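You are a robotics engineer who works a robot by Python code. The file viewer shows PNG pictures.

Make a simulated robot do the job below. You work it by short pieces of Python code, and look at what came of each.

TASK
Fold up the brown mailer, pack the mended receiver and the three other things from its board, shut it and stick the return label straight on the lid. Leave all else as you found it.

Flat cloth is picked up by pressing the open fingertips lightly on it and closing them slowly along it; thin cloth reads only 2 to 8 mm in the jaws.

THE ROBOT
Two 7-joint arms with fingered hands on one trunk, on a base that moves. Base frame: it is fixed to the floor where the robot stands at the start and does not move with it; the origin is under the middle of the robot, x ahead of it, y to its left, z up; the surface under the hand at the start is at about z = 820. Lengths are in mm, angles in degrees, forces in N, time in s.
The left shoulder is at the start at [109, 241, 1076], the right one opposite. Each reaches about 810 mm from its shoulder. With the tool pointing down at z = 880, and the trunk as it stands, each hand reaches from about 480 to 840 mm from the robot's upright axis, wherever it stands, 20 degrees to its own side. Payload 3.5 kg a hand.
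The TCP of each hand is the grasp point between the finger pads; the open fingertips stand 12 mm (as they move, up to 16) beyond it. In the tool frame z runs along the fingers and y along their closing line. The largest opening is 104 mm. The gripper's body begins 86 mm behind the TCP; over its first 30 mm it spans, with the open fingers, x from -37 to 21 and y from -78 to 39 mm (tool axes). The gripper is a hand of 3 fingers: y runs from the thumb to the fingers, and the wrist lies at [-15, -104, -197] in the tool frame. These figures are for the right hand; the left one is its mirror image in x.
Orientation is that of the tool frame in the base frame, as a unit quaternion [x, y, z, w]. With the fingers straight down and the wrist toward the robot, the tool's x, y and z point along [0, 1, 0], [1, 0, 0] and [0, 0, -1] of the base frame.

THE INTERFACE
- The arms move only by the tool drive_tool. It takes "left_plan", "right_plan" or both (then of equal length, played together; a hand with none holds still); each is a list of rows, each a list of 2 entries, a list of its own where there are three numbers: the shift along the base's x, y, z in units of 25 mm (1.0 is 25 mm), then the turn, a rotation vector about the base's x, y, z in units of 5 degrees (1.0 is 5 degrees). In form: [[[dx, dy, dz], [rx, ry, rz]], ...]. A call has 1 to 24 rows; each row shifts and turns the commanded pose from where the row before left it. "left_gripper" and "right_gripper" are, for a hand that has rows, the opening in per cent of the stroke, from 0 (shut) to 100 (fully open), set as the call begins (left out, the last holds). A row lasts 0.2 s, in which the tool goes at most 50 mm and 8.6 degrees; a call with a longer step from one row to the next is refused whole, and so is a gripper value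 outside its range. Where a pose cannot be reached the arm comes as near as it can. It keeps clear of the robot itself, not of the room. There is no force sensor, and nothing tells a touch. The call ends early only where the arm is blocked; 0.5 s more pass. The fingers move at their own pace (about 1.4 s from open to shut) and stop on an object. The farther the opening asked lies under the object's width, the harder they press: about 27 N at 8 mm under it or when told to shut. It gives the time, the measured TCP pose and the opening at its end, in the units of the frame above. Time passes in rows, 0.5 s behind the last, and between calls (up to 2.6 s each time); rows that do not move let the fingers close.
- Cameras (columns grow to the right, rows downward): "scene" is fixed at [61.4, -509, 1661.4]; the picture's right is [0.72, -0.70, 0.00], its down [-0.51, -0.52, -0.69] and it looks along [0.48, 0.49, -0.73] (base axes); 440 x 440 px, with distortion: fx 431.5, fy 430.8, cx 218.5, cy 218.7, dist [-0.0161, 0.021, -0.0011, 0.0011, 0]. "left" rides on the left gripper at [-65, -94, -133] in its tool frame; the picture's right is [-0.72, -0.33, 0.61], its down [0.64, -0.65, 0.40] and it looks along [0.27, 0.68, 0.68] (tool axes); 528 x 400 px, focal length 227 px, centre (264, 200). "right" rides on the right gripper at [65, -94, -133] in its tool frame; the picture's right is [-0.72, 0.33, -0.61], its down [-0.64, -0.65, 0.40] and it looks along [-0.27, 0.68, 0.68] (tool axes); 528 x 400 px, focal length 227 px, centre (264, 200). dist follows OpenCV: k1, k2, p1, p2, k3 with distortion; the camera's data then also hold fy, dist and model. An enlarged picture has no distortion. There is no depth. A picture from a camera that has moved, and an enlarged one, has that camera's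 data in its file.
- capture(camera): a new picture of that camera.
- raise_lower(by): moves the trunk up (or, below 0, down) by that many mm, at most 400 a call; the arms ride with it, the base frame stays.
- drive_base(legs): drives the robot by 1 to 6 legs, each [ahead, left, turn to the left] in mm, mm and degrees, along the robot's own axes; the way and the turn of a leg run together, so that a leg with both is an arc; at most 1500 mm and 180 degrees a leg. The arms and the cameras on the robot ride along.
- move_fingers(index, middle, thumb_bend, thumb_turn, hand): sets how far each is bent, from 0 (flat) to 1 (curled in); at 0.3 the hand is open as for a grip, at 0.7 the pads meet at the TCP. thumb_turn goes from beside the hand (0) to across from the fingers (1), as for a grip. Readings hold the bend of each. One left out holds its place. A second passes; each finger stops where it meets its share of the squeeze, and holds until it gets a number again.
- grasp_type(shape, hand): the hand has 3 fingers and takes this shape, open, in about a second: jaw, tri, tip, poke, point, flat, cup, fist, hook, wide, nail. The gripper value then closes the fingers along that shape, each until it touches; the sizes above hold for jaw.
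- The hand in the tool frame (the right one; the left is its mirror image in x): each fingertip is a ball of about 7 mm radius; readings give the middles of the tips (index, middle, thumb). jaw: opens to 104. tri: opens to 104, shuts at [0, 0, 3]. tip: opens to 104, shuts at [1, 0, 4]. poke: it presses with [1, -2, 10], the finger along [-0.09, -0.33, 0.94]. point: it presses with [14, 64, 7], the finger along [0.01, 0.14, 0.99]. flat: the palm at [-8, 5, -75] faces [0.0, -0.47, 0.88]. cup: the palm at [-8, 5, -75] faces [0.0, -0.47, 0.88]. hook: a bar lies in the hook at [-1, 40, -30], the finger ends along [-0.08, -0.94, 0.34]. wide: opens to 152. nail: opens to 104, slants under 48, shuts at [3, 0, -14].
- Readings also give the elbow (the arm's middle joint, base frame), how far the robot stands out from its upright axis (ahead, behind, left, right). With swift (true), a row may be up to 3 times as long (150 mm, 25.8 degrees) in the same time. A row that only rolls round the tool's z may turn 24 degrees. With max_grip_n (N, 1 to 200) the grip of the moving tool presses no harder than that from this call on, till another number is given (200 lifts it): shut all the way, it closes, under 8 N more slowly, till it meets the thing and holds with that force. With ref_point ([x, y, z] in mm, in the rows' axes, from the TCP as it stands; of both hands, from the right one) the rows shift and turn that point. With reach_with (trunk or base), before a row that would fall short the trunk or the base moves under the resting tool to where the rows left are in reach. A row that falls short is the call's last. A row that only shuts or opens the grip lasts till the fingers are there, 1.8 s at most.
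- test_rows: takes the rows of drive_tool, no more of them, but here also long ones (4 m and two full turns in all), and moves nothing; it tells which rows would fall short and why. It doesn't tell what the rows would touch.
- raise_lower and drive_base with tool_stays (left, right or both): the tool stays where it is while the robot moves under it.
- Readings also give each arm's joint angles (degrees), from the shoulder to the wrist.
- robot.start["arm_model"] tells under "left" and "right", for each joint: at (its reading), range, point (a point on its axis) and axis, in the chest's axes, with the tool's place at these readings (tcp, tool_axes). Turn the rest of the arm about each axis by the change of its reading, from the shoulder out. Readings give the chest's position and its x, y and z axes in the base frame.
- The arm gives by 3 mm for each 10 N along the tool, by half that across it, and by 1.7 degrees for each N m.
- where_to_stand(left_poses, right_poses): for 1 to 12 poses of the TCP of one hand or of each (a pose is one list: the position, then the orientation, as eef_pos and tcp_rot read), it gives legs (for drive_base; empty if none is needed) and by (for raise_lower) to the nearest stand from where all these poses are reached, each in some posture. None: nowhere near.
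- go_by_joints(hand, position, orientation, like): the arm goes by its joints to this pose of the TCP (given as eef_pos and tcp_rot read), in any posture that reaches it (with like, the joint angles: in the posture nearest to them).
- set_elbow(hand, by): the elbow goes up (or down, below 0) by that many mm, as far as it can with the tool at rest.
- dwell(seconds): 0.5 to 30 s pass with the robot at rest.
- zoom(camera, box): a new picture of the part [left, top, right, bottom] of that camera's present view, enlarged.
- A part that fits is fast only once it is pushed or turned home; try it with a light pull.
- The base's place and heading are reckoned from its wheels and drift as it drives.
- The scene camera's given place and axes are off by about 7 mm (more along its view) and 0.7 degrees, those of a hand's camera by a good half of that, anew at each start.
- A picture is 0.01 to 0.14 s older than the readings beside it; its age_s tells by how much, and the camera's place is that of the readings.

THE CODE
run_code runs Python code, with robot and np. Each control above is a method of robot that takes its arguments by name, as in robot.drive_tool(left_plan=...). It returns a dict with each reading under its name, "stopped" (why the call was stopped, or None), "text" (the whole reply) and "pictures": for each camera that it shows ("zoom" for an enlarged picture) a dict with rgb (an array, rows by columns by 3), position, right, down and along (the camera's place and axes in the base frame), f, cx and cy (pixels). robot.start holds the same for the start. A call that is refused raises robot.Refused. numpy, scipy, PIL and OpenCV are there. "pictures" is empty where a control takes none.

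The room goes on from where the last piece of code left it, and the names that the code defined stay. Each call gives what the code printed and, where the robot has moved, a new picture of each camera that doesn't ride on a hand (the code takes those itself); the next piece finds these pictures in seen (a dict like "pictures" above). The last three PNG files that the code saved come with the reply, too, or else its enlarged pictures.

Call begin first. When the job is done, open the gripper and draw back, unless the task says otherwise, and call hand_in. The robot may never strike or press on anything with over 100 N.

Request:
begin()

```text
The code runs in /workdir/runs/start0.
time_s: 0.0
left_eef_pos: [382.8, 297.3, 1087.0]
left_tcp_rot: [0.707, 0.707, 0.0, -0.001]
left_grip_width: 103.7
left_shape: jaw
left_bend: [0.3, 0.3, 0.3, 0.97]
left_fingertips: [[-5.8, 57.6, 2.7], [10.5, 58.4, 3.3], [0.3, -58.6, 1.7]]
left_joint angles: [103.5, 68.7, -31.3, 134.4, 96.6, -115.2, 60.4]
left_elbow: [233.7, 515.5, 1099.6]
right_eef_pos: [527.9, -106.1, 986.5]
right_tcp_rot: [0.707, 0.707, 0.001, 0.0]
right_grip_width: 103.9
right_shape: jaw
right_bend: [0.3, 0.3, 0.3, 0.97]
right_fingertips: [[5.4, 58.4, 2.9], [-10.0, 59.0, 3.8], [-0.1, -58.6, 2.3]]
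right_joint angles: [91.1, 25.7, -52.3, 116.8, 51.6, -115.2, 66.8]
right_elbow: [386.6, -351.3, 1030.6]
trunk travel left (down, up): [-175.0, 579.0]
robot x, y, heading: [0.9, 2.3, 0.1]
stands out: [604.0, 240.0, 590.0, 422.0]
chest position: [89.8, -0.2, 1080.9]
chest axes: [[0.9685, 0.0, -0.2489], [0.0, 1.0, 0.0], [0.2489, 0.0, 0.9685]]
at 0 s; pictures: scene
```

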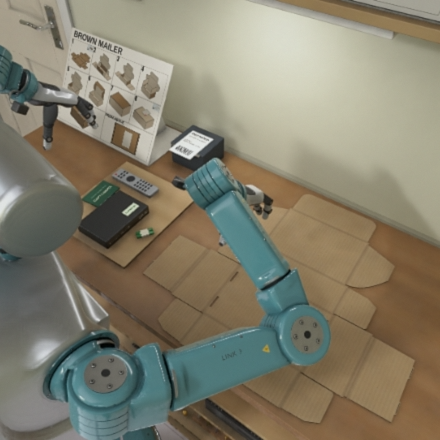

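```python
from PIL import Image
import os
print(os.getcwd())
print(robot.start.keys())
print(robot.start['arm_model'])
def save(p,name,scale=1):
    im=Image.fromarray(np.asarray(p['rgb']).astype(np.uint8))
    if scale!=1: im=im.resize((int(im.width*scale),int(im.height*scale)),Image.LANCZOS)
    im.save(name)
r=robot.zoom(camera='scene',box=[50,20,190,170])
print(r['text'])
p=r['pictures']['zoom']
print({k:v for k,v in p.items() if k!='rgb'},p['rgb'].shape)
save(p,'a.png')
r=robot.capture(camera='left'); save(r['pictures']['left'],'l.png',2)
r=robot.capture(camera='right'); save(r['pictures']['right'],'r.png',2)
```

```text
/workdir/runs/start0
dict_keys(['stopped', 'text', 'time_s', 'left_eef_pos', 'left_tcp_rot', 'left_grip_width', 'left_shape', 'left_bend', 'left_fingertips', 'left_joint angles', 'left_elbow', 'right_eef_pos', 'right_tcp_rot', 'right_grip_width', 'right_shape', 'right_bend', 'right_fingertips', 'right_joint angles', 'right_elbow', 'trunk travel left (down, up)', 'robot x, y, heading', 'stands out', 'chest position', 'chest axes', 'pictures', 'arm_model'])
{'left': {'at': [103.53, 68.71, -31.33, 134.38, 96.61, -115.17, 60.35], 'range': [[-66.0, 170.0], [-23.0, 147.0], [-147.0, 147.0], [2.0, 144.0], [-164.0, 164.0], [-115.0, 115.0], [-172.0, 172.0]], 'point': [[20.0, 173.5, 0.0], [20.0, 240.5, 0.0], [52.0, 324.8, 7.7], [134.3, 516.1, 52.7], [142.3, 461.4, 128.3], [132.2, 312.4, 244.7], [175.2, 312.5, 210.4]], 'axis': [[0.0, -1.0, 0.0], [-0.234, 0.0, 0.9722], [-0.3531, -0.9317, -0.085], [0.8954, -0.3102, -0.3193], [0.0531, 0.7866, -0.6152], [-0.5421, -0.4946, -0.6793], [-0.7816, 0.0, 0.6238]], 'slides': [False, False, False, False, False, False, False], 'tcp': [282.4, 297.4, 79.7], 'tool_axes': [[0.0, 1.0, 0.0001], [0.9685, 0.0, 0.2488], [0.2488, 0.0001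, -0.9685]]}, 'right': {'at': [91.05, 25.72, -52.29, 116.81, 51.59, -115.16, 66.78], 'range': [[-66.0, 170.0], [-23.0, 147.0], [-147.0, 147.0], [2.0, 144.0], [-164.0, 164.0], [-115.0, 115.0], [-172.0, 172.0]], 'point': [[20.0, -173.5, 0.0], [20.0, -240.5, 0.0], [101.5, -279.8, 1.5], [301.2, -350.9, 22.7], [318.8, -278.7, 79.6], [298.0, -121.2, 182.6], [341.0, -121.2, 148.3]], 'axis': [[0.0, -1.0, 0.0], [0.0184, 0.0, -0.9998], [0.9008, -0.4339, 0.0165], [-0.2799, -0.551, 0.7862], [-0.11, 0.8319, 0.5439], [0.5734, -0.3939, 0.7183], [0.7815, 0.0001, -0.6238]], 'slides': [False, False, False, False, False, False, False], 'tcp': [448.2, -106.1, 17.5], 'tool_axes': [[-0.0004, 1.0, -0.0003], [0.9686, 0.0004, 0.2487], [0.2487, -0.0002, -0.9686]]}}
2.92 times; it has an f, cx and cy of its own
{'position': array([  61.4, -509. , 1661.4]), 'right': array([ 0.7169, -0.6971,  0.    ]), 'down': array([-0.5073, -0.5217, -0.6859]), 'along': array([ 0.4782,  0.4918, -0.7277]), 'f': 1260.1, 'cx': 508.5, 'cy': 582.3, 'age_s': 0.043} (440, 440, 3)
at 0 s; pictures: a.png, l.png, r.png
```

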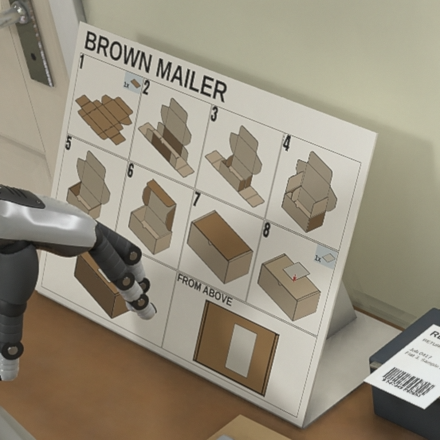

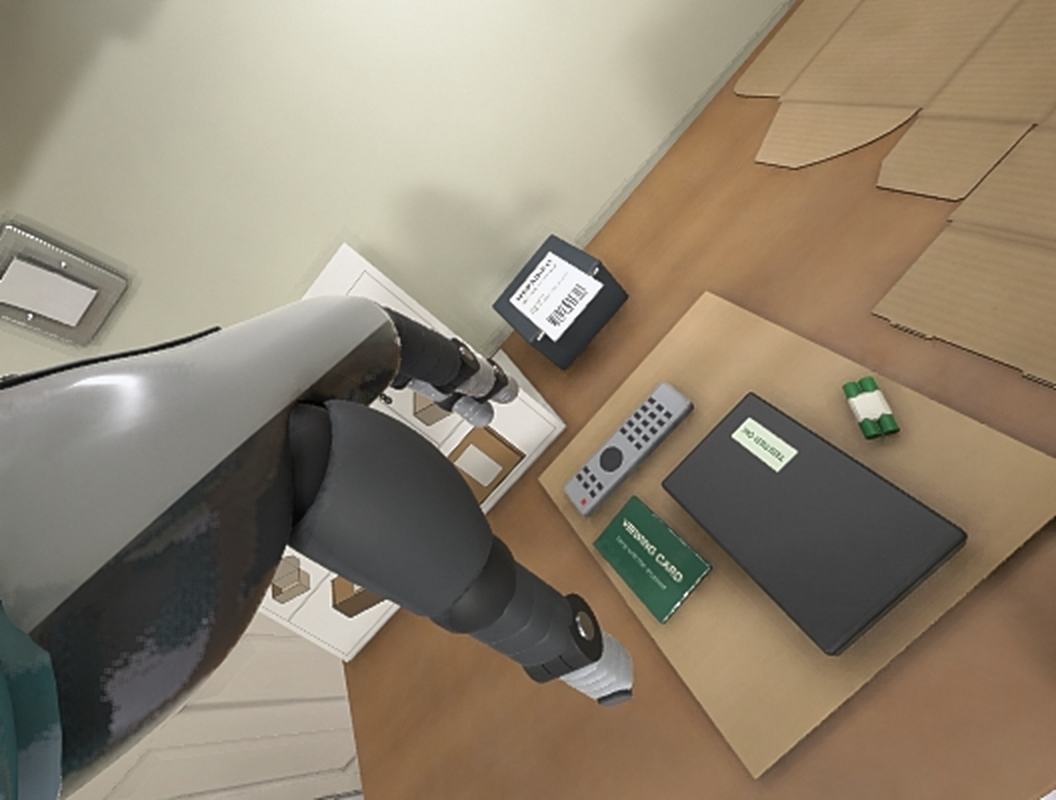

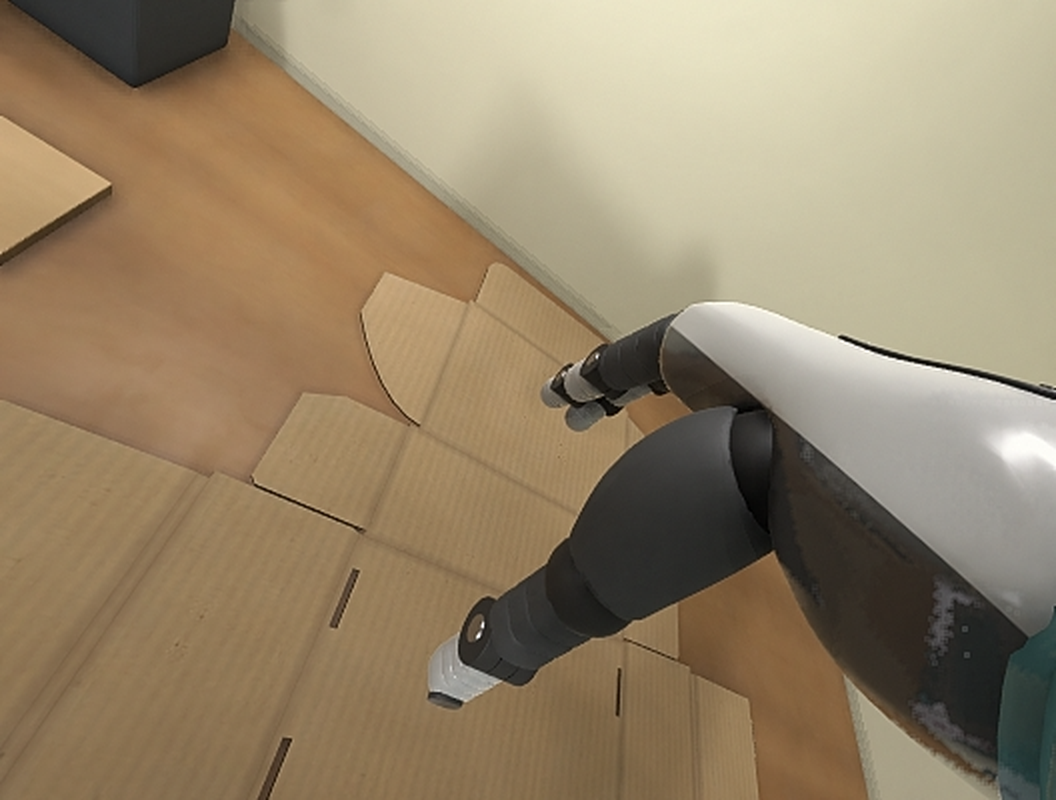

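```python
def zm(cam,box,name=None,scale=2):
    r=robot.zoom(camera=cam,box=box); p=r['pictures']['zoom']
    if name: save(p,name,scale)
    return p
zm('scene',[66,33,122,89],'a.png');zm('scene',[112,48,172,108],'b.png');zm('scene',[100,85,170,165],'c.png')
```

```text
at 0 s; pictures: a.png, b.png, c.png
```

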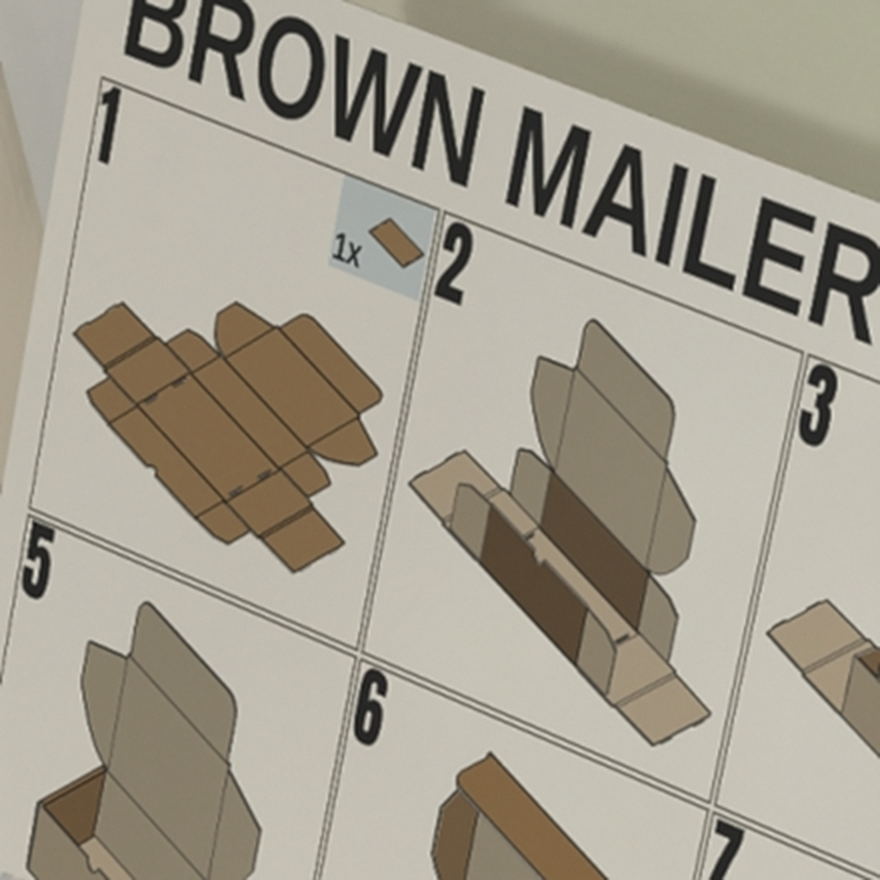

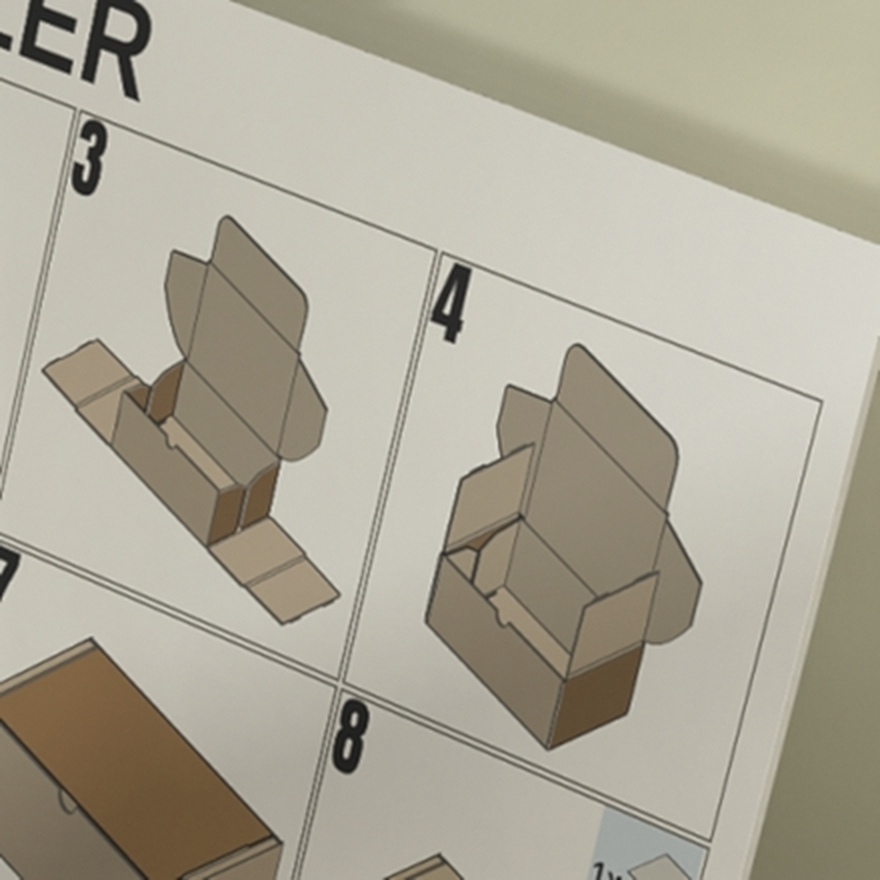

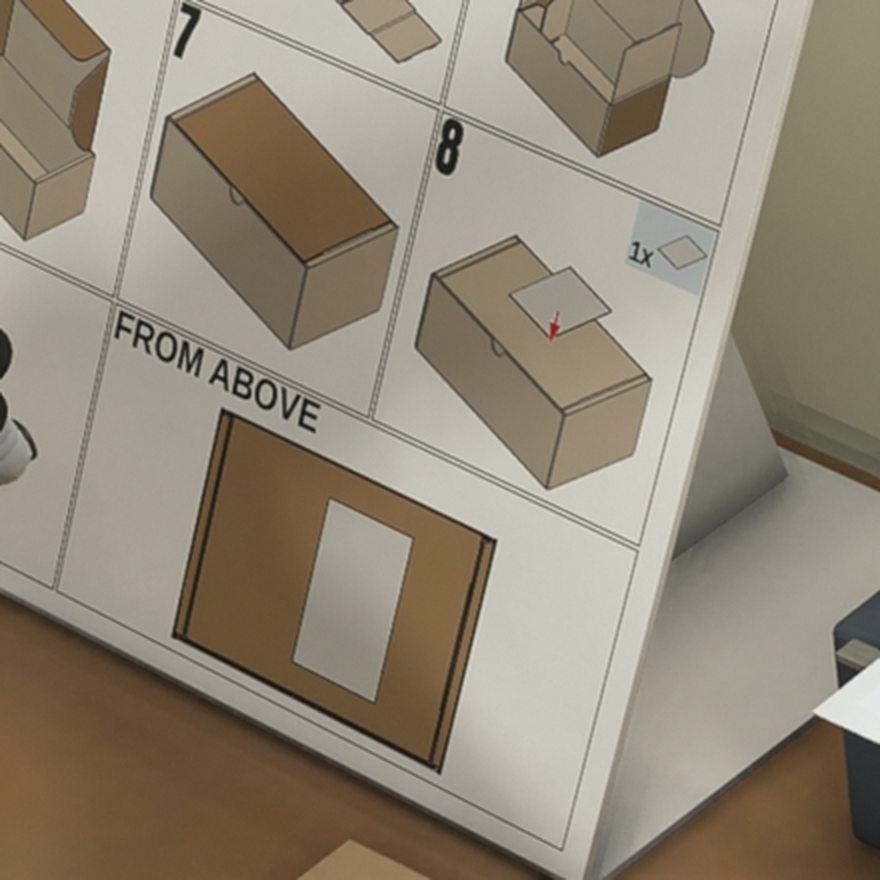

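```python
import cv2
from scipy.spatial.transform import Rotation as Rot
np.set_printoptions(precision=1,suppress=True,linewidth=160)
S=dict(robot.start)
def upd(r):
    for k,v in r.items():
        if k!='pictures': S[k]=v
    return r
def ray(p,u,v):
    x=(u-p['cx'])/p['f']; y=(v-p['cy'])/p.get('fy',p['f'])
    if p.get('dist') is not None:
        K=np.array([[p['f'],0,p['cx']],[0,p.get('fy',p['f']),p['cy']],[0,0,1]])
        x,y=cv2.undistortPoints(np.array([[[u,v]]],float),K,np.array(p['dist'],float))[0,0]
    d=x*np.array(p['right'])+y*np.array(p['down'])+np.array(p['along'])
    return np.array(p['position'],float),d/np.linalg.norm(d)
def unp(p,u,v,z=820,s=1):
    if s!=1: u=(u+0.5)/s-0.5; v=(v+0.5)/s-0.5
    o,d=ray(p,u,v); return o+d*(z-o[2])/d[2]
def proj(p,P):
    P=np.asarray(P,float)-np.array(p['position'])
    x=P@np.array(p['right']);y=P@np.array(p['down']);z=P@np.array(p['along'])
    x=x/z;y=y/z
    if p.get('dist') is not None:
        k1,k2,p1,p2,k3=p['dist'];r2=x*x+y*y;f=1+k1*r2+k2*r2**2+k3*r2**3
        x,y=x*f+2*p1*x*y+p2*(r2+2*x*x), y*f+p1*(r2+2*y*y)+2*p2*x*y
    return np.stack([p['f']*x+p['cx'],p.get('fy',p['f'])*y+p['cy']],-1)
def tri(obs):
    A=np.zeros((3,3));b=np.zeros(3);rs=[]
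    for ob in obs:
        p,u,v=ob[:3]; s=ob[3] if len(ob)>3 else 1
        o,d=ray(p,(u+.5)/s-.5,(v+.5)/s-.5);M=np.eye(3)-np.outer(d,d);A+=M;b+=M@o;rs.append((o,M))
    X=np.linalg.solve(A,b);return X,[round(float(np.linalg.norm(M@(X-o))),1) for o,M in rs]
def cap(cam,name=None,scale=2):
    p=robot.capture(camera=cam)['pictures'][cam]
    if name: save(p,name,scale)
    return p
ps=cap('scene');print({k:v for k,v in ps.items() if k!='rgb'})
pl=cap('left');pr=cap('right');print({k:v for k,v in pr.items() if k!='rgb'})
zm('scene',[55,60,125,135],'a.png');zm('scene',[165,118,235,188],'b.png');zm('scene',[70,155,200,275],'c.png')
for uv in [(305,194),(376,224),(394,267),(415,360),(393,423),(319,423),(181,235),(144,272),(158,320)]:
    print(uv,unp(ps,*uv))
```

```text
{'position': array([  61.4, -509. , 1661.4]), 'right': array([ 0.7, -0.7,  0. ]), 'down': array([-0.5, -0.5, -0.7]), 'along': array([ 0.5,  0.5, -0.7]), 'f': 431.5, 'cx': 218.5, 'cy': 218.7, 'fy': 430.8, 'dist': array([-0.,  0., -0.,  0.,  0.]), 'model': 'radial', 'age_s': 0.043}
{'position': array([ 433.3,  -41.4, 1118.7]), 'right': array([ 0.3, -0.7,  0.6]), 'down': array([-0.7, -0.6, -0.4]), 'along': array([ 0.7, -0.3, -0.7]), 'f': 226.9, 'cx': 264.0, 'cy': 200.0, 'age_s': 0.039}
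(305, 194) [857.  -42.1 820. ]
(376, 224) [ 899.9 -245.3  820. ]
(394, 267) [ 806.8 -352.9  820. ]
(415, 360) [ 624.6 -507.3  820. ]
(393, 423) [ 482.1 -540.3  820. ]
(319, 423) [ 383.8 -444.6  820. ]
(181, 235) [504.2  85.7 820. ]
(144, 272) [363.  58. 820.]
(158, 320) [305.4 -67.3 820. ]
at 0 s; pictures: a.png, b.png, c.png
```

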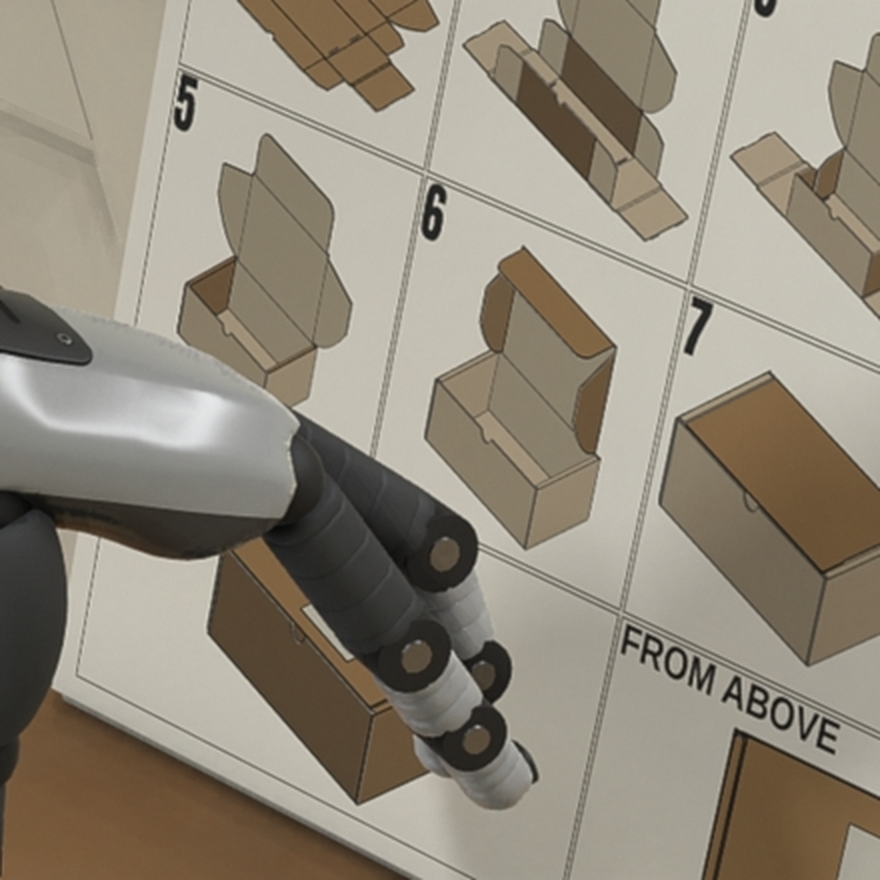

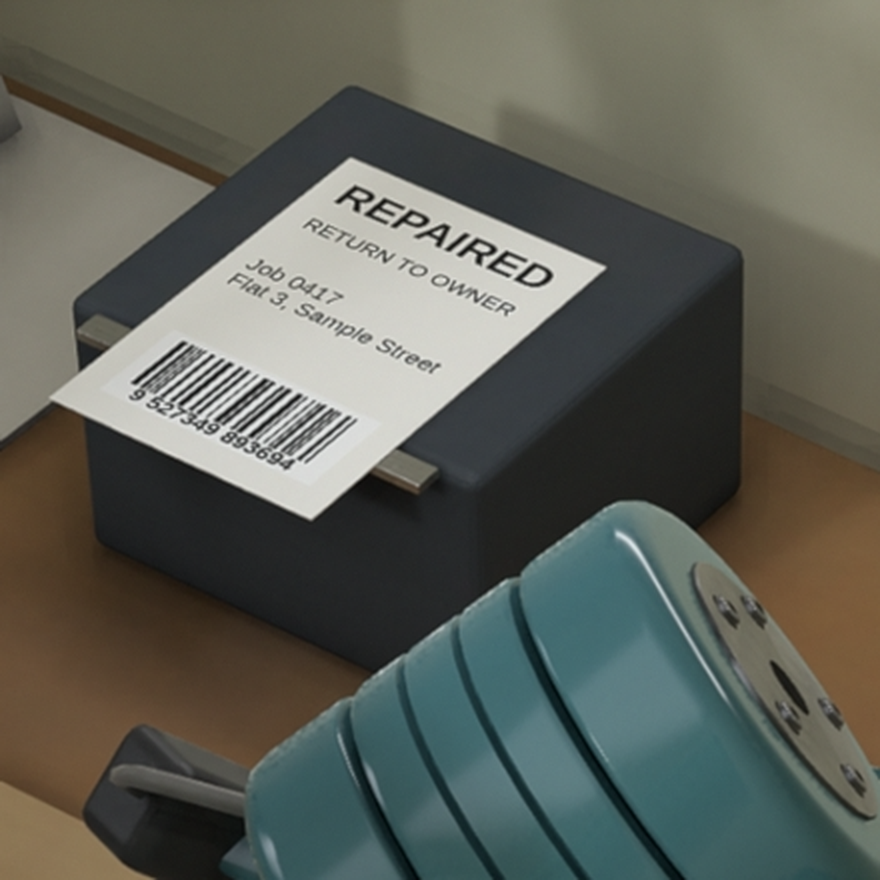

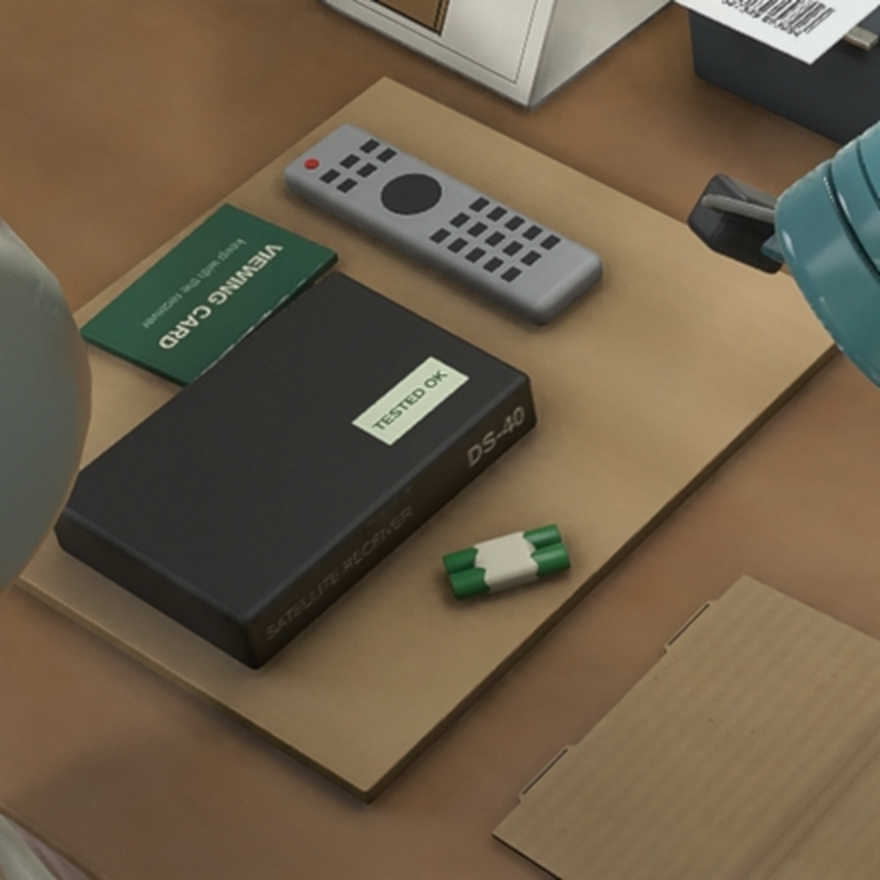

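```python
R0=Rot.from_matrix(np.array([[0,1,0],[1,0,0],[0,0,-1.]]).T)
def pos(h): return np.array(S[h+'_eef_pos'],float)
def rot(h): return Rot.from_quat(S[h+'_tcp_rot'])
def RV(x=0,y=0,z=0): return Rot.from_rotvec(np.radians([x,y,z]))
def nsteps(p0,r0,p1,r1,mm,deg):
    return max(1,int(np.ceil(np.linalg.norm(np.array(p1)-p0)/mm-1e-6)),int(np.ceil(np.degrees((r1*r0.inv()).magnitude())/deg-1e-6)))
def seg(p0,r0,p1,r1,n):
    dp=(np.array(p1,float)-p0)/n/25; dr=np.degrees((r1*r0.inv()).as_rotvec())/n/5
    return [[dp.tolist(),dr.tolist()] for i in range(n)]
ZR=[[0,0,0],[0,0,0]]
def st(h=None):
    for k in (['left','right'] if h is None else [h]):
        m=rot(k).as_matrix()
        print(k,pos(k),'y',np.round(m[:,1],2).tolist(),'z',np.round(m[:,2],2).tolist(),'w',S[k+'_grip_width'],'J',S[k+'_joint angles'])
def mv(h,p=None,r=None,g=None,mm=30,deg=7,quiet=False,**kw):
    p=pos(h) if p is None else np.array(p,float); r=rot(h) if r is None else r
    n=nsteps(pos(h),rot(h),p,r,mm,deg); rows=seg(pos(h),rot(h),p,r,n)
    for i in range(0,n,24):
        a={h+'_plan':rows[i:i+24]}
        if g is not None: a[h+'_gripper']=g
        res=upd(robot.drive_tool(**a,**kw))
        if res['stopped']: print('STOPPED',res['stopped']);break
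    if not quiet: print(h,'at',pos(h),'err',pos(h)-p,'rot err %.1f'%np.degrees((rot(h)*r.inv()).magnitude()),'w',S[h+'_grip_width'],'J',S[h+'_joint angles'])
    return res
def tst(h,p,r,p0=None,r0=None):
    p0=pos(h) if p0 is None else p0
    res=robot.test_rows(**{h+'_plan':seg(pos(h),rot(h),p,r,1)}); print(res['text'])
    return res
tst('right',[420,-80,1200],R0)
r=mv('right',[450,-80,1150],R0)
print(r['text'])
pr=cap('right','r.png')
```

```text
every row is in reach
right fingertips at the last pose, as now bent (base frame): [[478.0, -74.0, 1197.0], [479.0, -91.0, 1196.0], [361.0, -80.0, 1198.0]]
right at [ 450.2  -79.3 1150.9] err [0.2 0.7 0.9] rot err 0.1 w 103.9 J [137.5, 26.7, -71.0, 107.5, 91.9, -107.5, 80.5]
time_s: 1.9
left_eef_pos: [382.8, 297.3, 1086.9]
left_tcp_rot: [0.707, 0.707, 0.0, -0.001]
left_grip_width: 103.7
left_shape: jaw
left_bend: [0.3, 0.3, 0.3, 0.97]
left_fingertips: [[-5.8, 57.6, 2.7], [10.5, 58.4, 3.3], [0.3, -58.6, 1.7]]
left_joint angles: [103.2, 68.5, -30.8, 134.4, 96.6, -115.5, 60.4]
left_elbow: [233.8, 515.6, 1097.0]
right_eef_pos: [450.2, -79.3, 1150.9]
right_tcp_rot: [0.707, 0.707, 0.0, 0.001]
right_grip_width: 103.9
right_shape: jaw
right_bend: [0.3, 0.3, 0.3, 0.97]
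right_fingertips: [[5.4, 58.4, 2.9], [-10.0, 59.0, 3.8], [-0.1, -58.6, 2.3]]
right_joint angles: [137.5, 26.7, -71.0, 107.5, 91.9, -107.5, 80.5]
right_elbow: [341.0, -353.7, 1237.8]
right joints allow a turn about the tool's z of: [90.0, -150.0]
trunk travel left (down, up): [-175.0, 579.0]
robot x, y, heading: [0.9, 2.3, 0.1]
stands out: [527.0, 240.0, 590.0, 417.0]
chest position: [90.0, -0.2, 1080.6]
chest axes: [[0.9684, 0.0, -0.2494], [0.0, 1.0, 0.0], [0.2494, 0.0, 0.9684]]
at 2 s; pictures: scene, r.png
```

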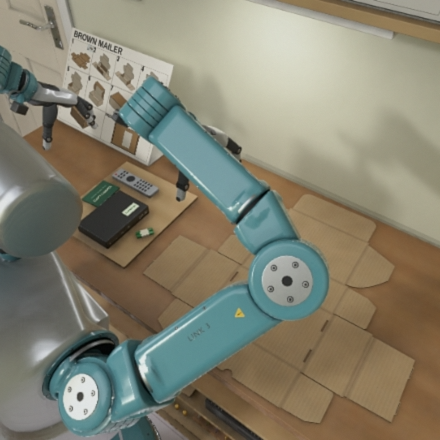

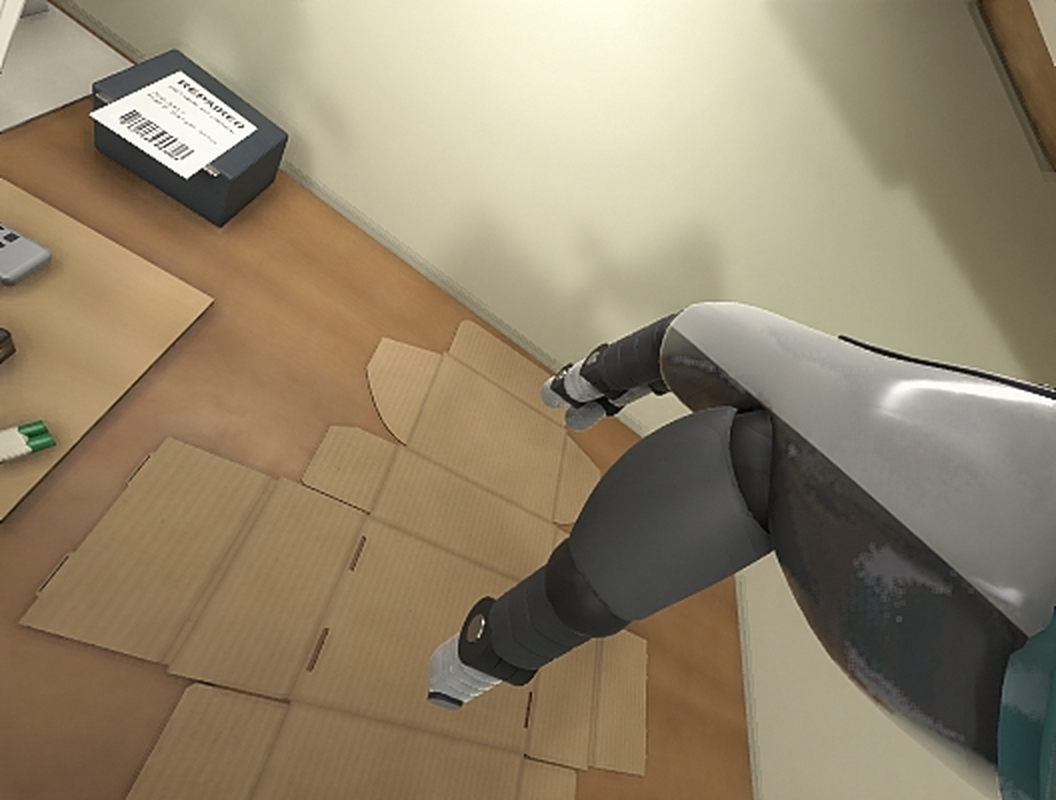

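```python
def ortho(p,x0=250,x1=950,y0=-600,y1=150,z=823,res=1.3,grid=50,name=None):
    H=int((x1-x0)*res);W=int((y1-y0)*res)
    X=x1-(np.arange(H)+0.)/res; Y=y1-(np.arange(W)+0.)/res
    XX,YY=np.meshgrid(X,Y,indexing='ij')
    P=np.stack([XX,YY,np.full_like(XX,z)],-1)
    uv=proj(p,P).astype(np.float32)
    dz=(P-np.array(p['position']))@np.array(p['along'])
    uv[dz<10]=-100
    im=cv2.remap(np.ascontiguousarray(p['rgb']).astype(np.uint8),uv[...,0],uv[...,1],cv2.INTER_CUBIC)
    if grid:
        ov=im.copy()
        for x in range(int(np.ceil(x0/grid))*grid,int(x1)+1,grid):
            r=int(round((x1-x)*res));cv2.line(ov,(0,r),(W,r),(0,255,255),1)
        for y in range(int(np.ceil(y0/grid))*grid,int(y1)+1,grid):
            c=int(round((y1-y)*res));cv2.line(ov,(c,0),(c,H),(0,255,255),1)
        im=cv2.addWeighted(im,0.8,ov,0.2,0)
        for x in range(int(np.ceil(x0/grid))*grid,int(x1)+1,grid):
            r=int(round((x1-x)*res));cv2.putText(im,str(x),(0,r-2),0,0.4,(255,255,0),1)
        for y in range(int(np.ceil(y0/grid))*grid,int(y1)+1,grid):
            c=int(round((y1-y)*res));cv2.putText(im,str(y),(c+2,12),0,0.4,(255,255,0),1)
    if name: Image.fromarray(im).save(name)
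    return im
ps2=seen['scene']
ortho(ps,name='a.png');ortho(ps2,name='b.png');ortho(pr,name='c.png');
```

```text
at 2 s; pictures: a.png, b.png, c.png
```

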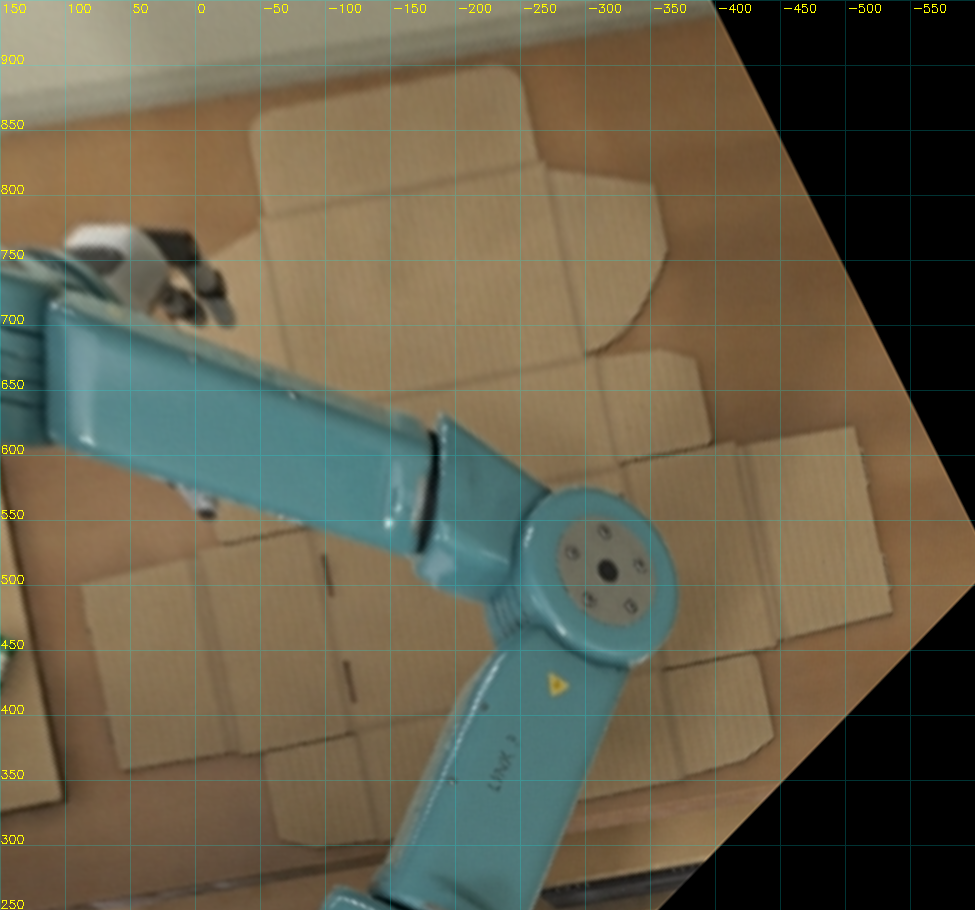

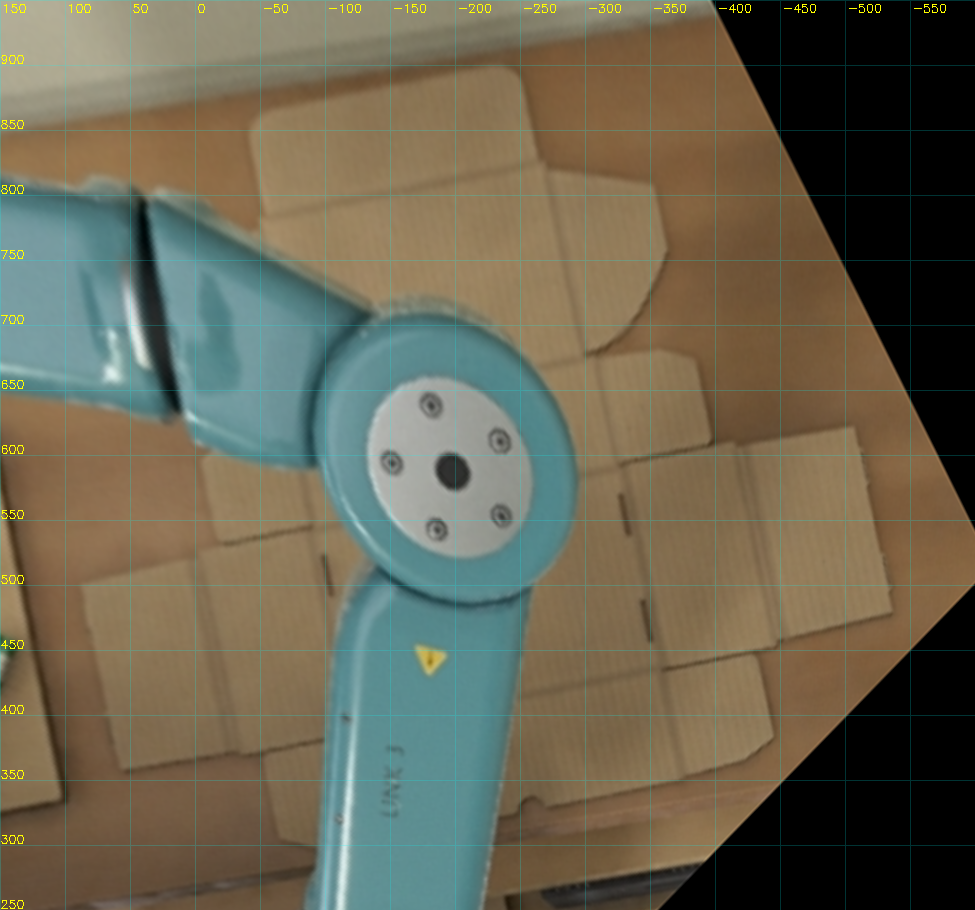

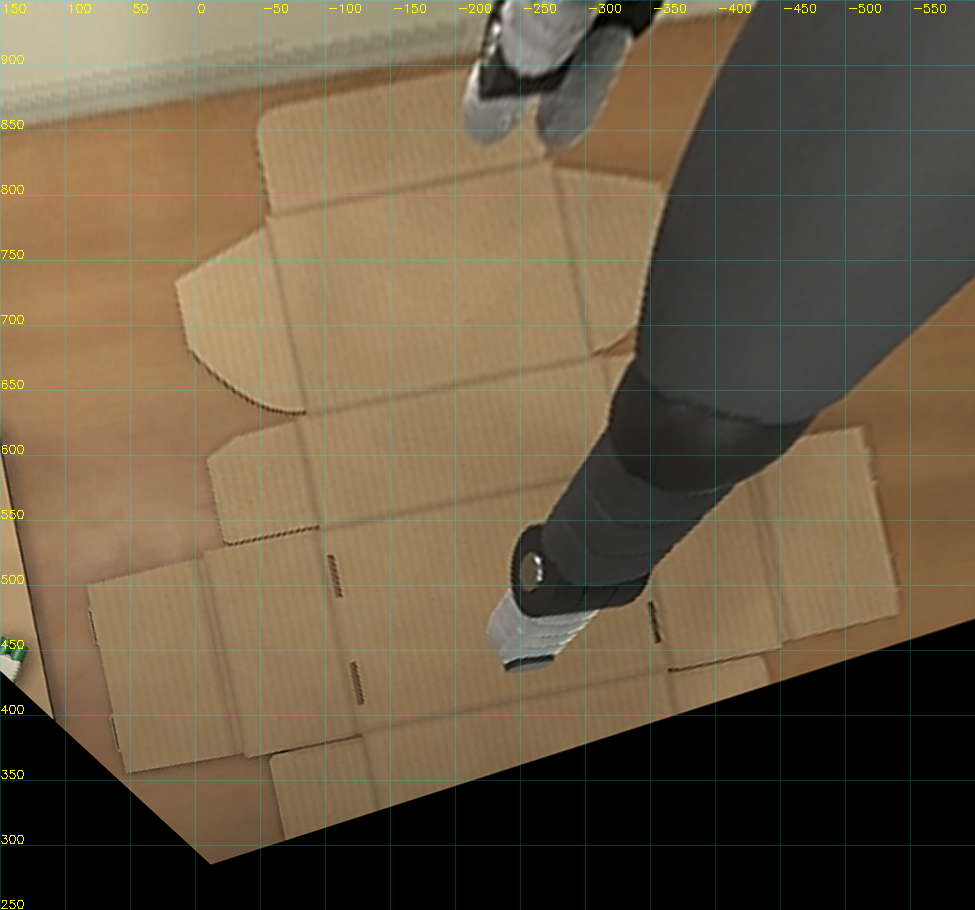

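```python
import time
AM=robot.start['arm_model']
def chest():
    return np.array(S['chest position'],float),np.array(S['chest axes'],float).T
def fk(h,q,ch=None,full=False):
    m=AM[h];Rm=np.eye(3);t=np.zeros(3);pts=[];axs=[]
    for i in range(7):
        a=np.array(m['axis'][i]);a=a/np.linalg.norm(a);p=np.array(m['point'][i])
        pts.append(Rm@p+t);axs.append(Rm@a)
        Ri=cv2.Rodrigues(a*np.radians(q[i]-m['at'][i]))[0]
        t=t+Rm@(p-Ri@p);Rm=Rm@Ri
    c,C=ch if ch is not None else chest()
    P=C@(Rm@np.array(m['tcp'])+t)+c; M=C@Rm@np.array(m['tool_axes']).T
    if full: return P,M,np.array([C@p+c for p in pts]),np.array([C@a for a in axs])
    return P,M
for h in ['left','right']:
    P,M,pts,axs=fk(h,S[h+'_joint angles'],full=True);print(P,pos(h));print(pts)
p=zm('right',[0,200,130,330],'a.png'); p=zm('right',[130,150,250,270],'b.png'); p=zm('scene',[190,330,340,440],'c.png')
```

```text
[ 383.   297.3 1087.6] [ 382.8  297.3 1086.9]
[[ 109.4  173.3 1075.6]
 [ 109.4  240.3 1075.6]
 [ 142.6  324.5 1074.9]
 [ 234.1  515.5 1097.5]
 [ 260.3  461.  1169. ]
 [ 278.7  312.2 1284.8]
 [ 311.8  312.4 1240.8]]
[ 451.2  -80.  1150.5] [ 450.2  -79.3 1150.9]
[[ 109.4 -173.7 1075.6]
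 [ 109.4 -240.7 1075.6]
 [ 177.1 -281.4 1119.7]
 [ 340.3 -351.9 1237. ]
 [ 357.5 -273.2 1284.6]
 [ 347.1  -95.  1347.9]
 [ 380.1  -95.1 1304. ]]
at 2 s; pictures: a.png, b.png, c.png
```

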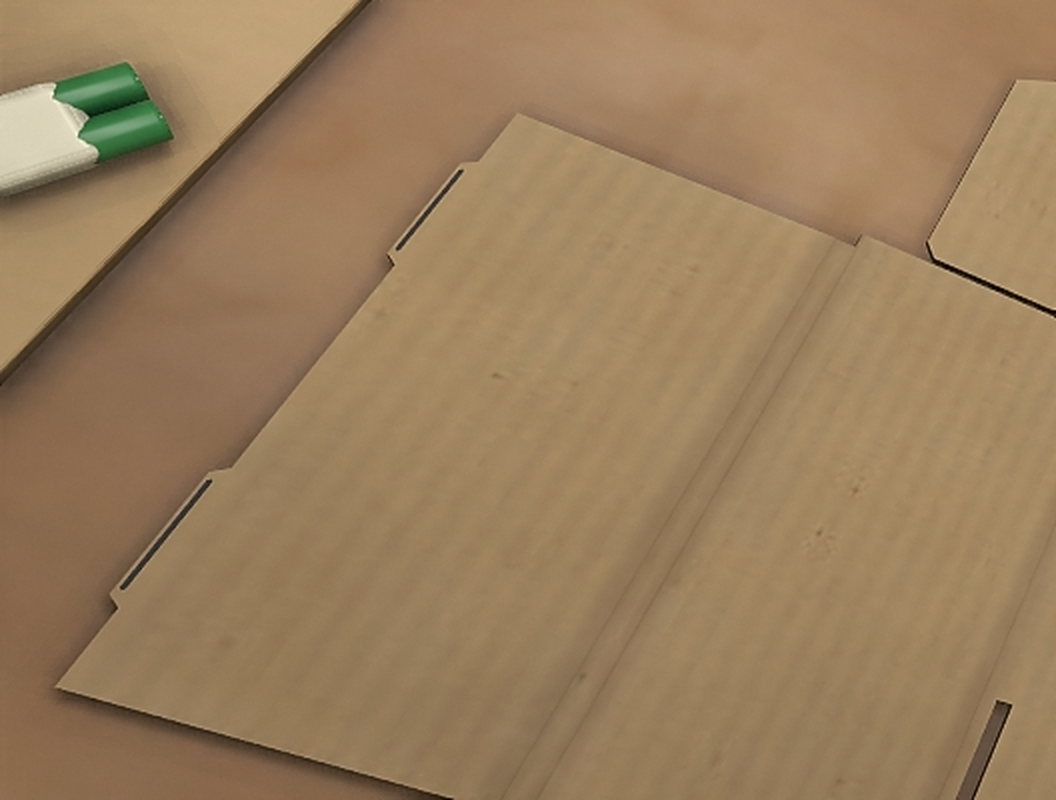

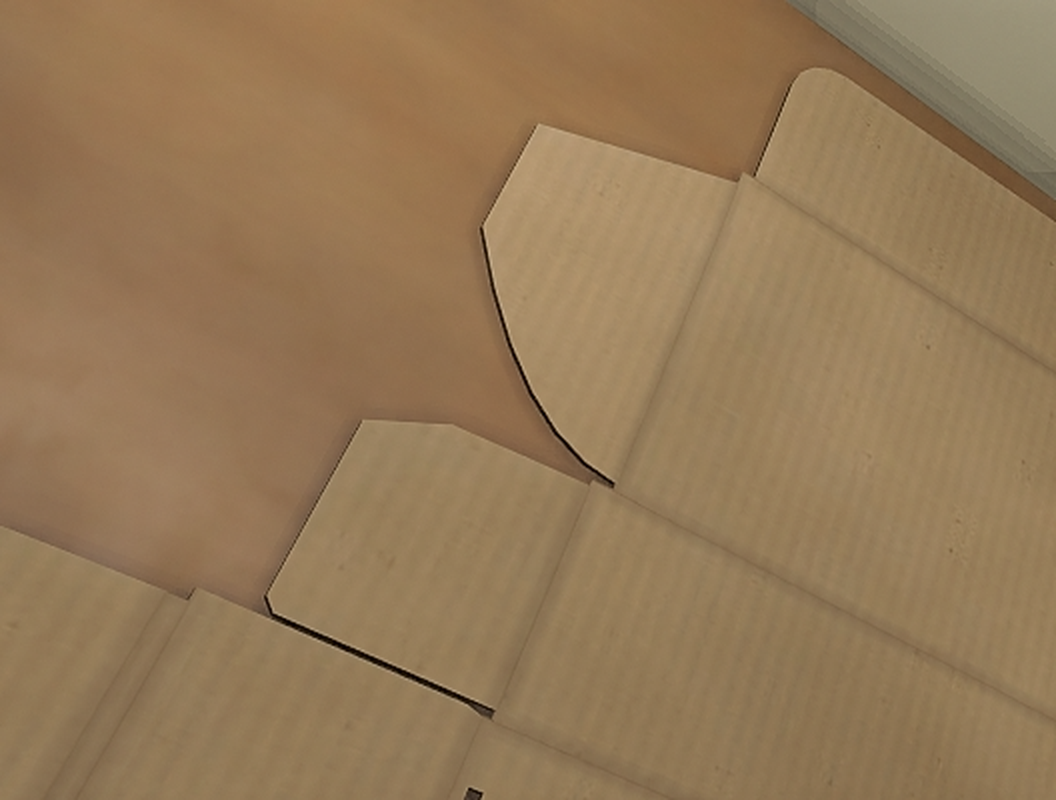

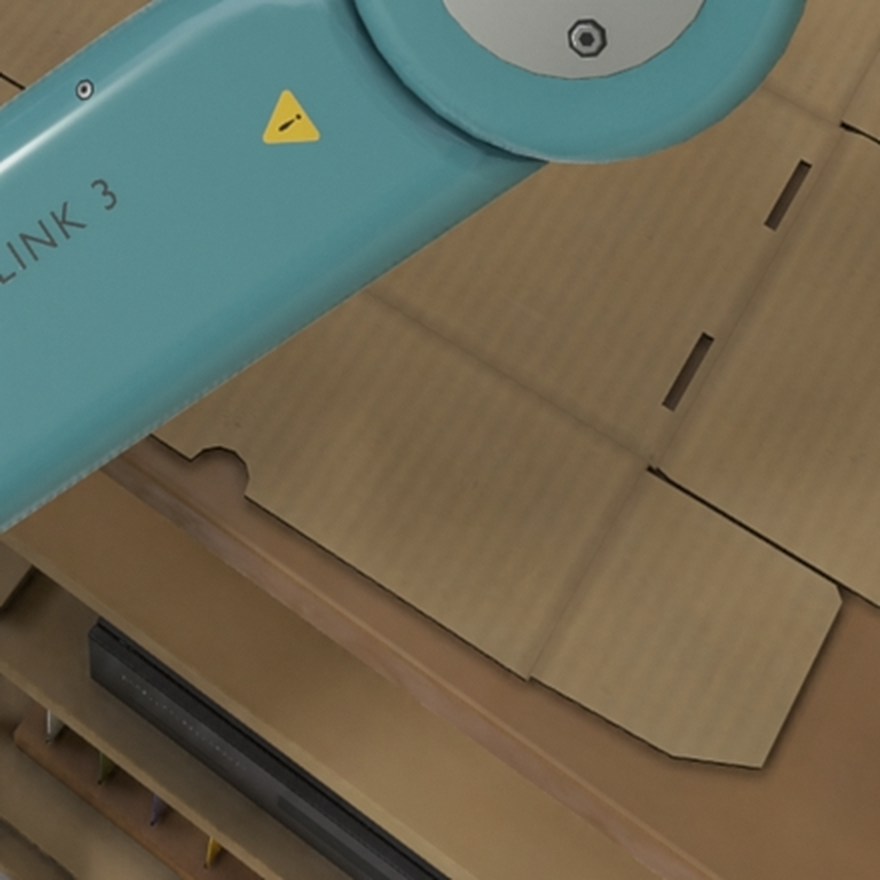

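```python
r=upd(robot.raise_lower(by=150));print(r['text'])
```

```text
time_s: 4.3
left_eef_pos: [383.3, 296.7, 1235.5]
left_tcp_rot: [0.707, 0.708, -0.001, -0.001]
left_grip_width: 103.7
left_shape: jaw
left_bend: [0.3, 0.3, 0.3, 0.97]
left_fingertips: [[-5.8, 57.6, 2.7], [10.5, 58.4, 3.3], [0.3, -58.6, 1.7]]
left_joint angles: [91.8, 62.9, -33.6, 127.1, 86.3, -115.0, 54.4]
left_elbow: [211.6, 501.3, 1240.1]
right_eef_pos: [451.5, -79.6, 1298.2]
right_tcp_rot: [0.708, 0.706, 0.001, -0.001]
right_grip_width: 103.9
right_shape: jaw
right_bend: [0.3, 0.3, 0.3, 0.97]
right_fingertips: [[5.4, 58.4, 2.9], [-10.0, 59.0, 3.8], [-0.1, -58.6, 2.3]]
right_joint angles: [116.4, 21.4, -60.1, 99.4, 77.1, -115.1, 71.1]
right_elbow: [326.2, -326.3, 1339.9]
trunk travel left (down, up): [-325.0, 429.0]
robot x, y, heading: [0.9, 2.3, 0.1]
stands out: [527.0, 240.0, 578.0, 397.0]
chest position: [39.8, 0.8, 1228.6]
chest axes: [[0.994, 0.0, -0.1098], [0.0, 1.0, -0.0001], [0.1098, 0.0001, 0.994]]
at 4 s; pictures: scene
```

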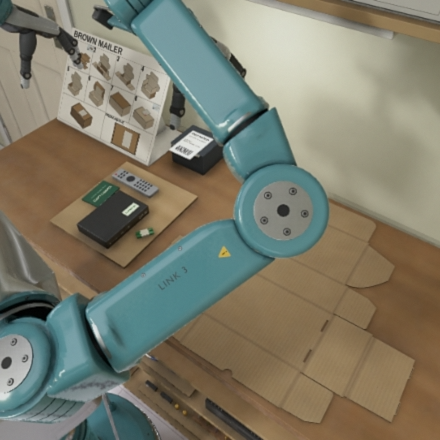

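```python
ps3=seen['scene']
def ik(h,P,R,q0=None,ch=None,it=60,center=0.02):
    m=AM[h];lo=np.array([r[0] for r in m['range']]);hi=np.array([r[1] for r in m['range']])
    q=np.array(S[h+'_joint angles'] if q0 is None else q0,float);Mt=R.as_matrix();P=np.array(P,float)
    for k in range(it):
        p,M,pts,axs=fk(h,q,ch,True)
        e=np.r_[(P-p)/200,Rot.from_matrix(Mt@M.T).as_rotvec()]
        J=np.vstack([np.cross(axs,p-pts).T/200,axs.T])
        mid=(lo+hi)/2;hr=(hi-lo)/2;s=(q-mid)/hr
        g=-center*s**5*3*(k<it-12)
        free=np.ones(7,bool)
        for _ in range(3):
            Jf=J*free;Ji=Jf.T@np.linalg.inv(Jf@Jf.T+1e-3*np.eye(6))
            dq=Ji@e+(np.eye(7)-Ji@Jf)@(g*free)
            dq*=min(1,0.3/ (np.abs(dq).max()+1e-9))
            qn=q+np.degrees(dq);bad=((qn<lo)&(q<=lo+.01))|((qn>hi)&(q>=hi-.01))
            if not bad.any():break
            free&=~bad
        q=np.clip(qn,lo,hi)
    p,M,pts,axs=fk(h,q,ch,True)
    return q,np.linalg.norm(P-p),np.degrees(Rot.from_matrix(Mt@M.T).magnitude()),float(np.minimum(q-lo,hi-q).min()),pts
def RZY(z,y):
    z=np.array(z,float);z/=np.linalg.norm(z);y=np.array(y,float);y=y-z*(y@z);y/=np.linalg.norm(y)
    return Rot.from_matrix(np.array([np.cross(y,z),y,z]).T)
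for P,R in [((480,160,1100),RZY([0,-1,-.3],[1,0,0])),((480,160,1100),RZY([0.3,-1,-.3],[1,0,0])),((450,160,1100),RZY([0.3,-1,-.3],[0.3,0,1]))]:
    print(ik('left',P,R)[:4]);tst('left',P,R)
print(ik('right',(500,-60,1100),R0)[:4])
```

```text
(array([ 29.4,  62.2, -26.1, 118.7,  96.2, -28.4,  50.7]), np.float64(2.898457019905882e-13), np.float64(1.4933642527355396e-14), 25.256520906249847)
every row is in reach
left fingertips at the last pose, as now bent (base frame): [[538.0, 156.0, 1107.0], [539.0, 160.0, 1091.0], [421.0, 159.0, 1102.0]]
(array([ 20.5,  63.3, -24.2, 131.3,  34.6, -24.1, 106.8]), np.float64(0.0), np.float64(3.160161230276771e-14), 12.655017318913195)
every row is in reach
left fingertips at the last pose, as now bent (base frame): [[536.0, 172.0, 1112.0], [537.0, 176.0, 1096.0], [424.0, 143.0, 1097.0]]
(array([ 35.7,  67.4, -51. , 110.5,  24.7,  38.8,  58.5]), np.float64(8.038873388460929e-14), np.float64(1.7835810762421837e-14), 33.49290399265267)
left hand would fall short: row 1 (row 1: the arm can't take that pose from this posture; short by 71.0 mm and 32.0 degrees; another posture of the arm reaches the last pose; with reach_with the robot looks for a place from which the rows are in reach)
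left fingertips at the last pose, as now bent (base frame): [[465.0, 146.0, 1157.0], [481.0, 151.0, 1153.0], [430.0, 169.0, 1047.0]]
(array([104.9,  26.4, -86.2, 109.9,  63.1, -90.1,  82.7]), np.float64(1.7112135109858138e-13), np.float64(1.0017341053417679e-14), 24.94447602143734)
at 4 s; pictures: scene
```

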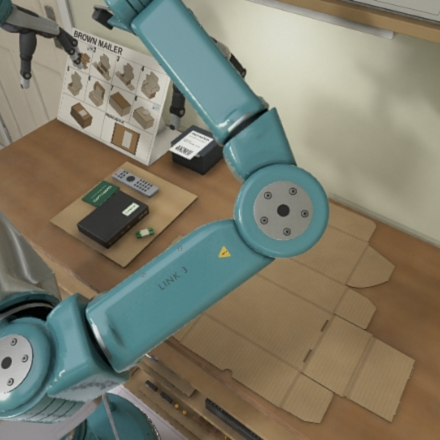

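```python
print(unp(ps3,148,165),unp(ps3,58,119))
mv('right',(480,-110,1100),R0)
mv('left',(480,130,1150),RZY([0.0,-1,-.2],[1,0,0]))
pl=cap('left','l.png')
print(proj(pl,pos('right')))
```

```text
[617.2 370.  820. ] [547.1 782.5 820. ]
right at [ 479.  -110.3 1102.1] err [-1.  -0.3  2.1] rot err 0.2 w 103.9 J [106.8, 36.7, -86.8, 119.4, 65.2, -89.3, 82.2]
left at [ 479.7  131.3 1149.8] err [-0.3  1.3 -0.2] rot err 0.5 w 103.7 J [39.2, 61.7, -31.5, 122.2, 89.0, -26.4, 66.3]
[369.3 288.9]
at 9 s; pictures: scene, l.png
```

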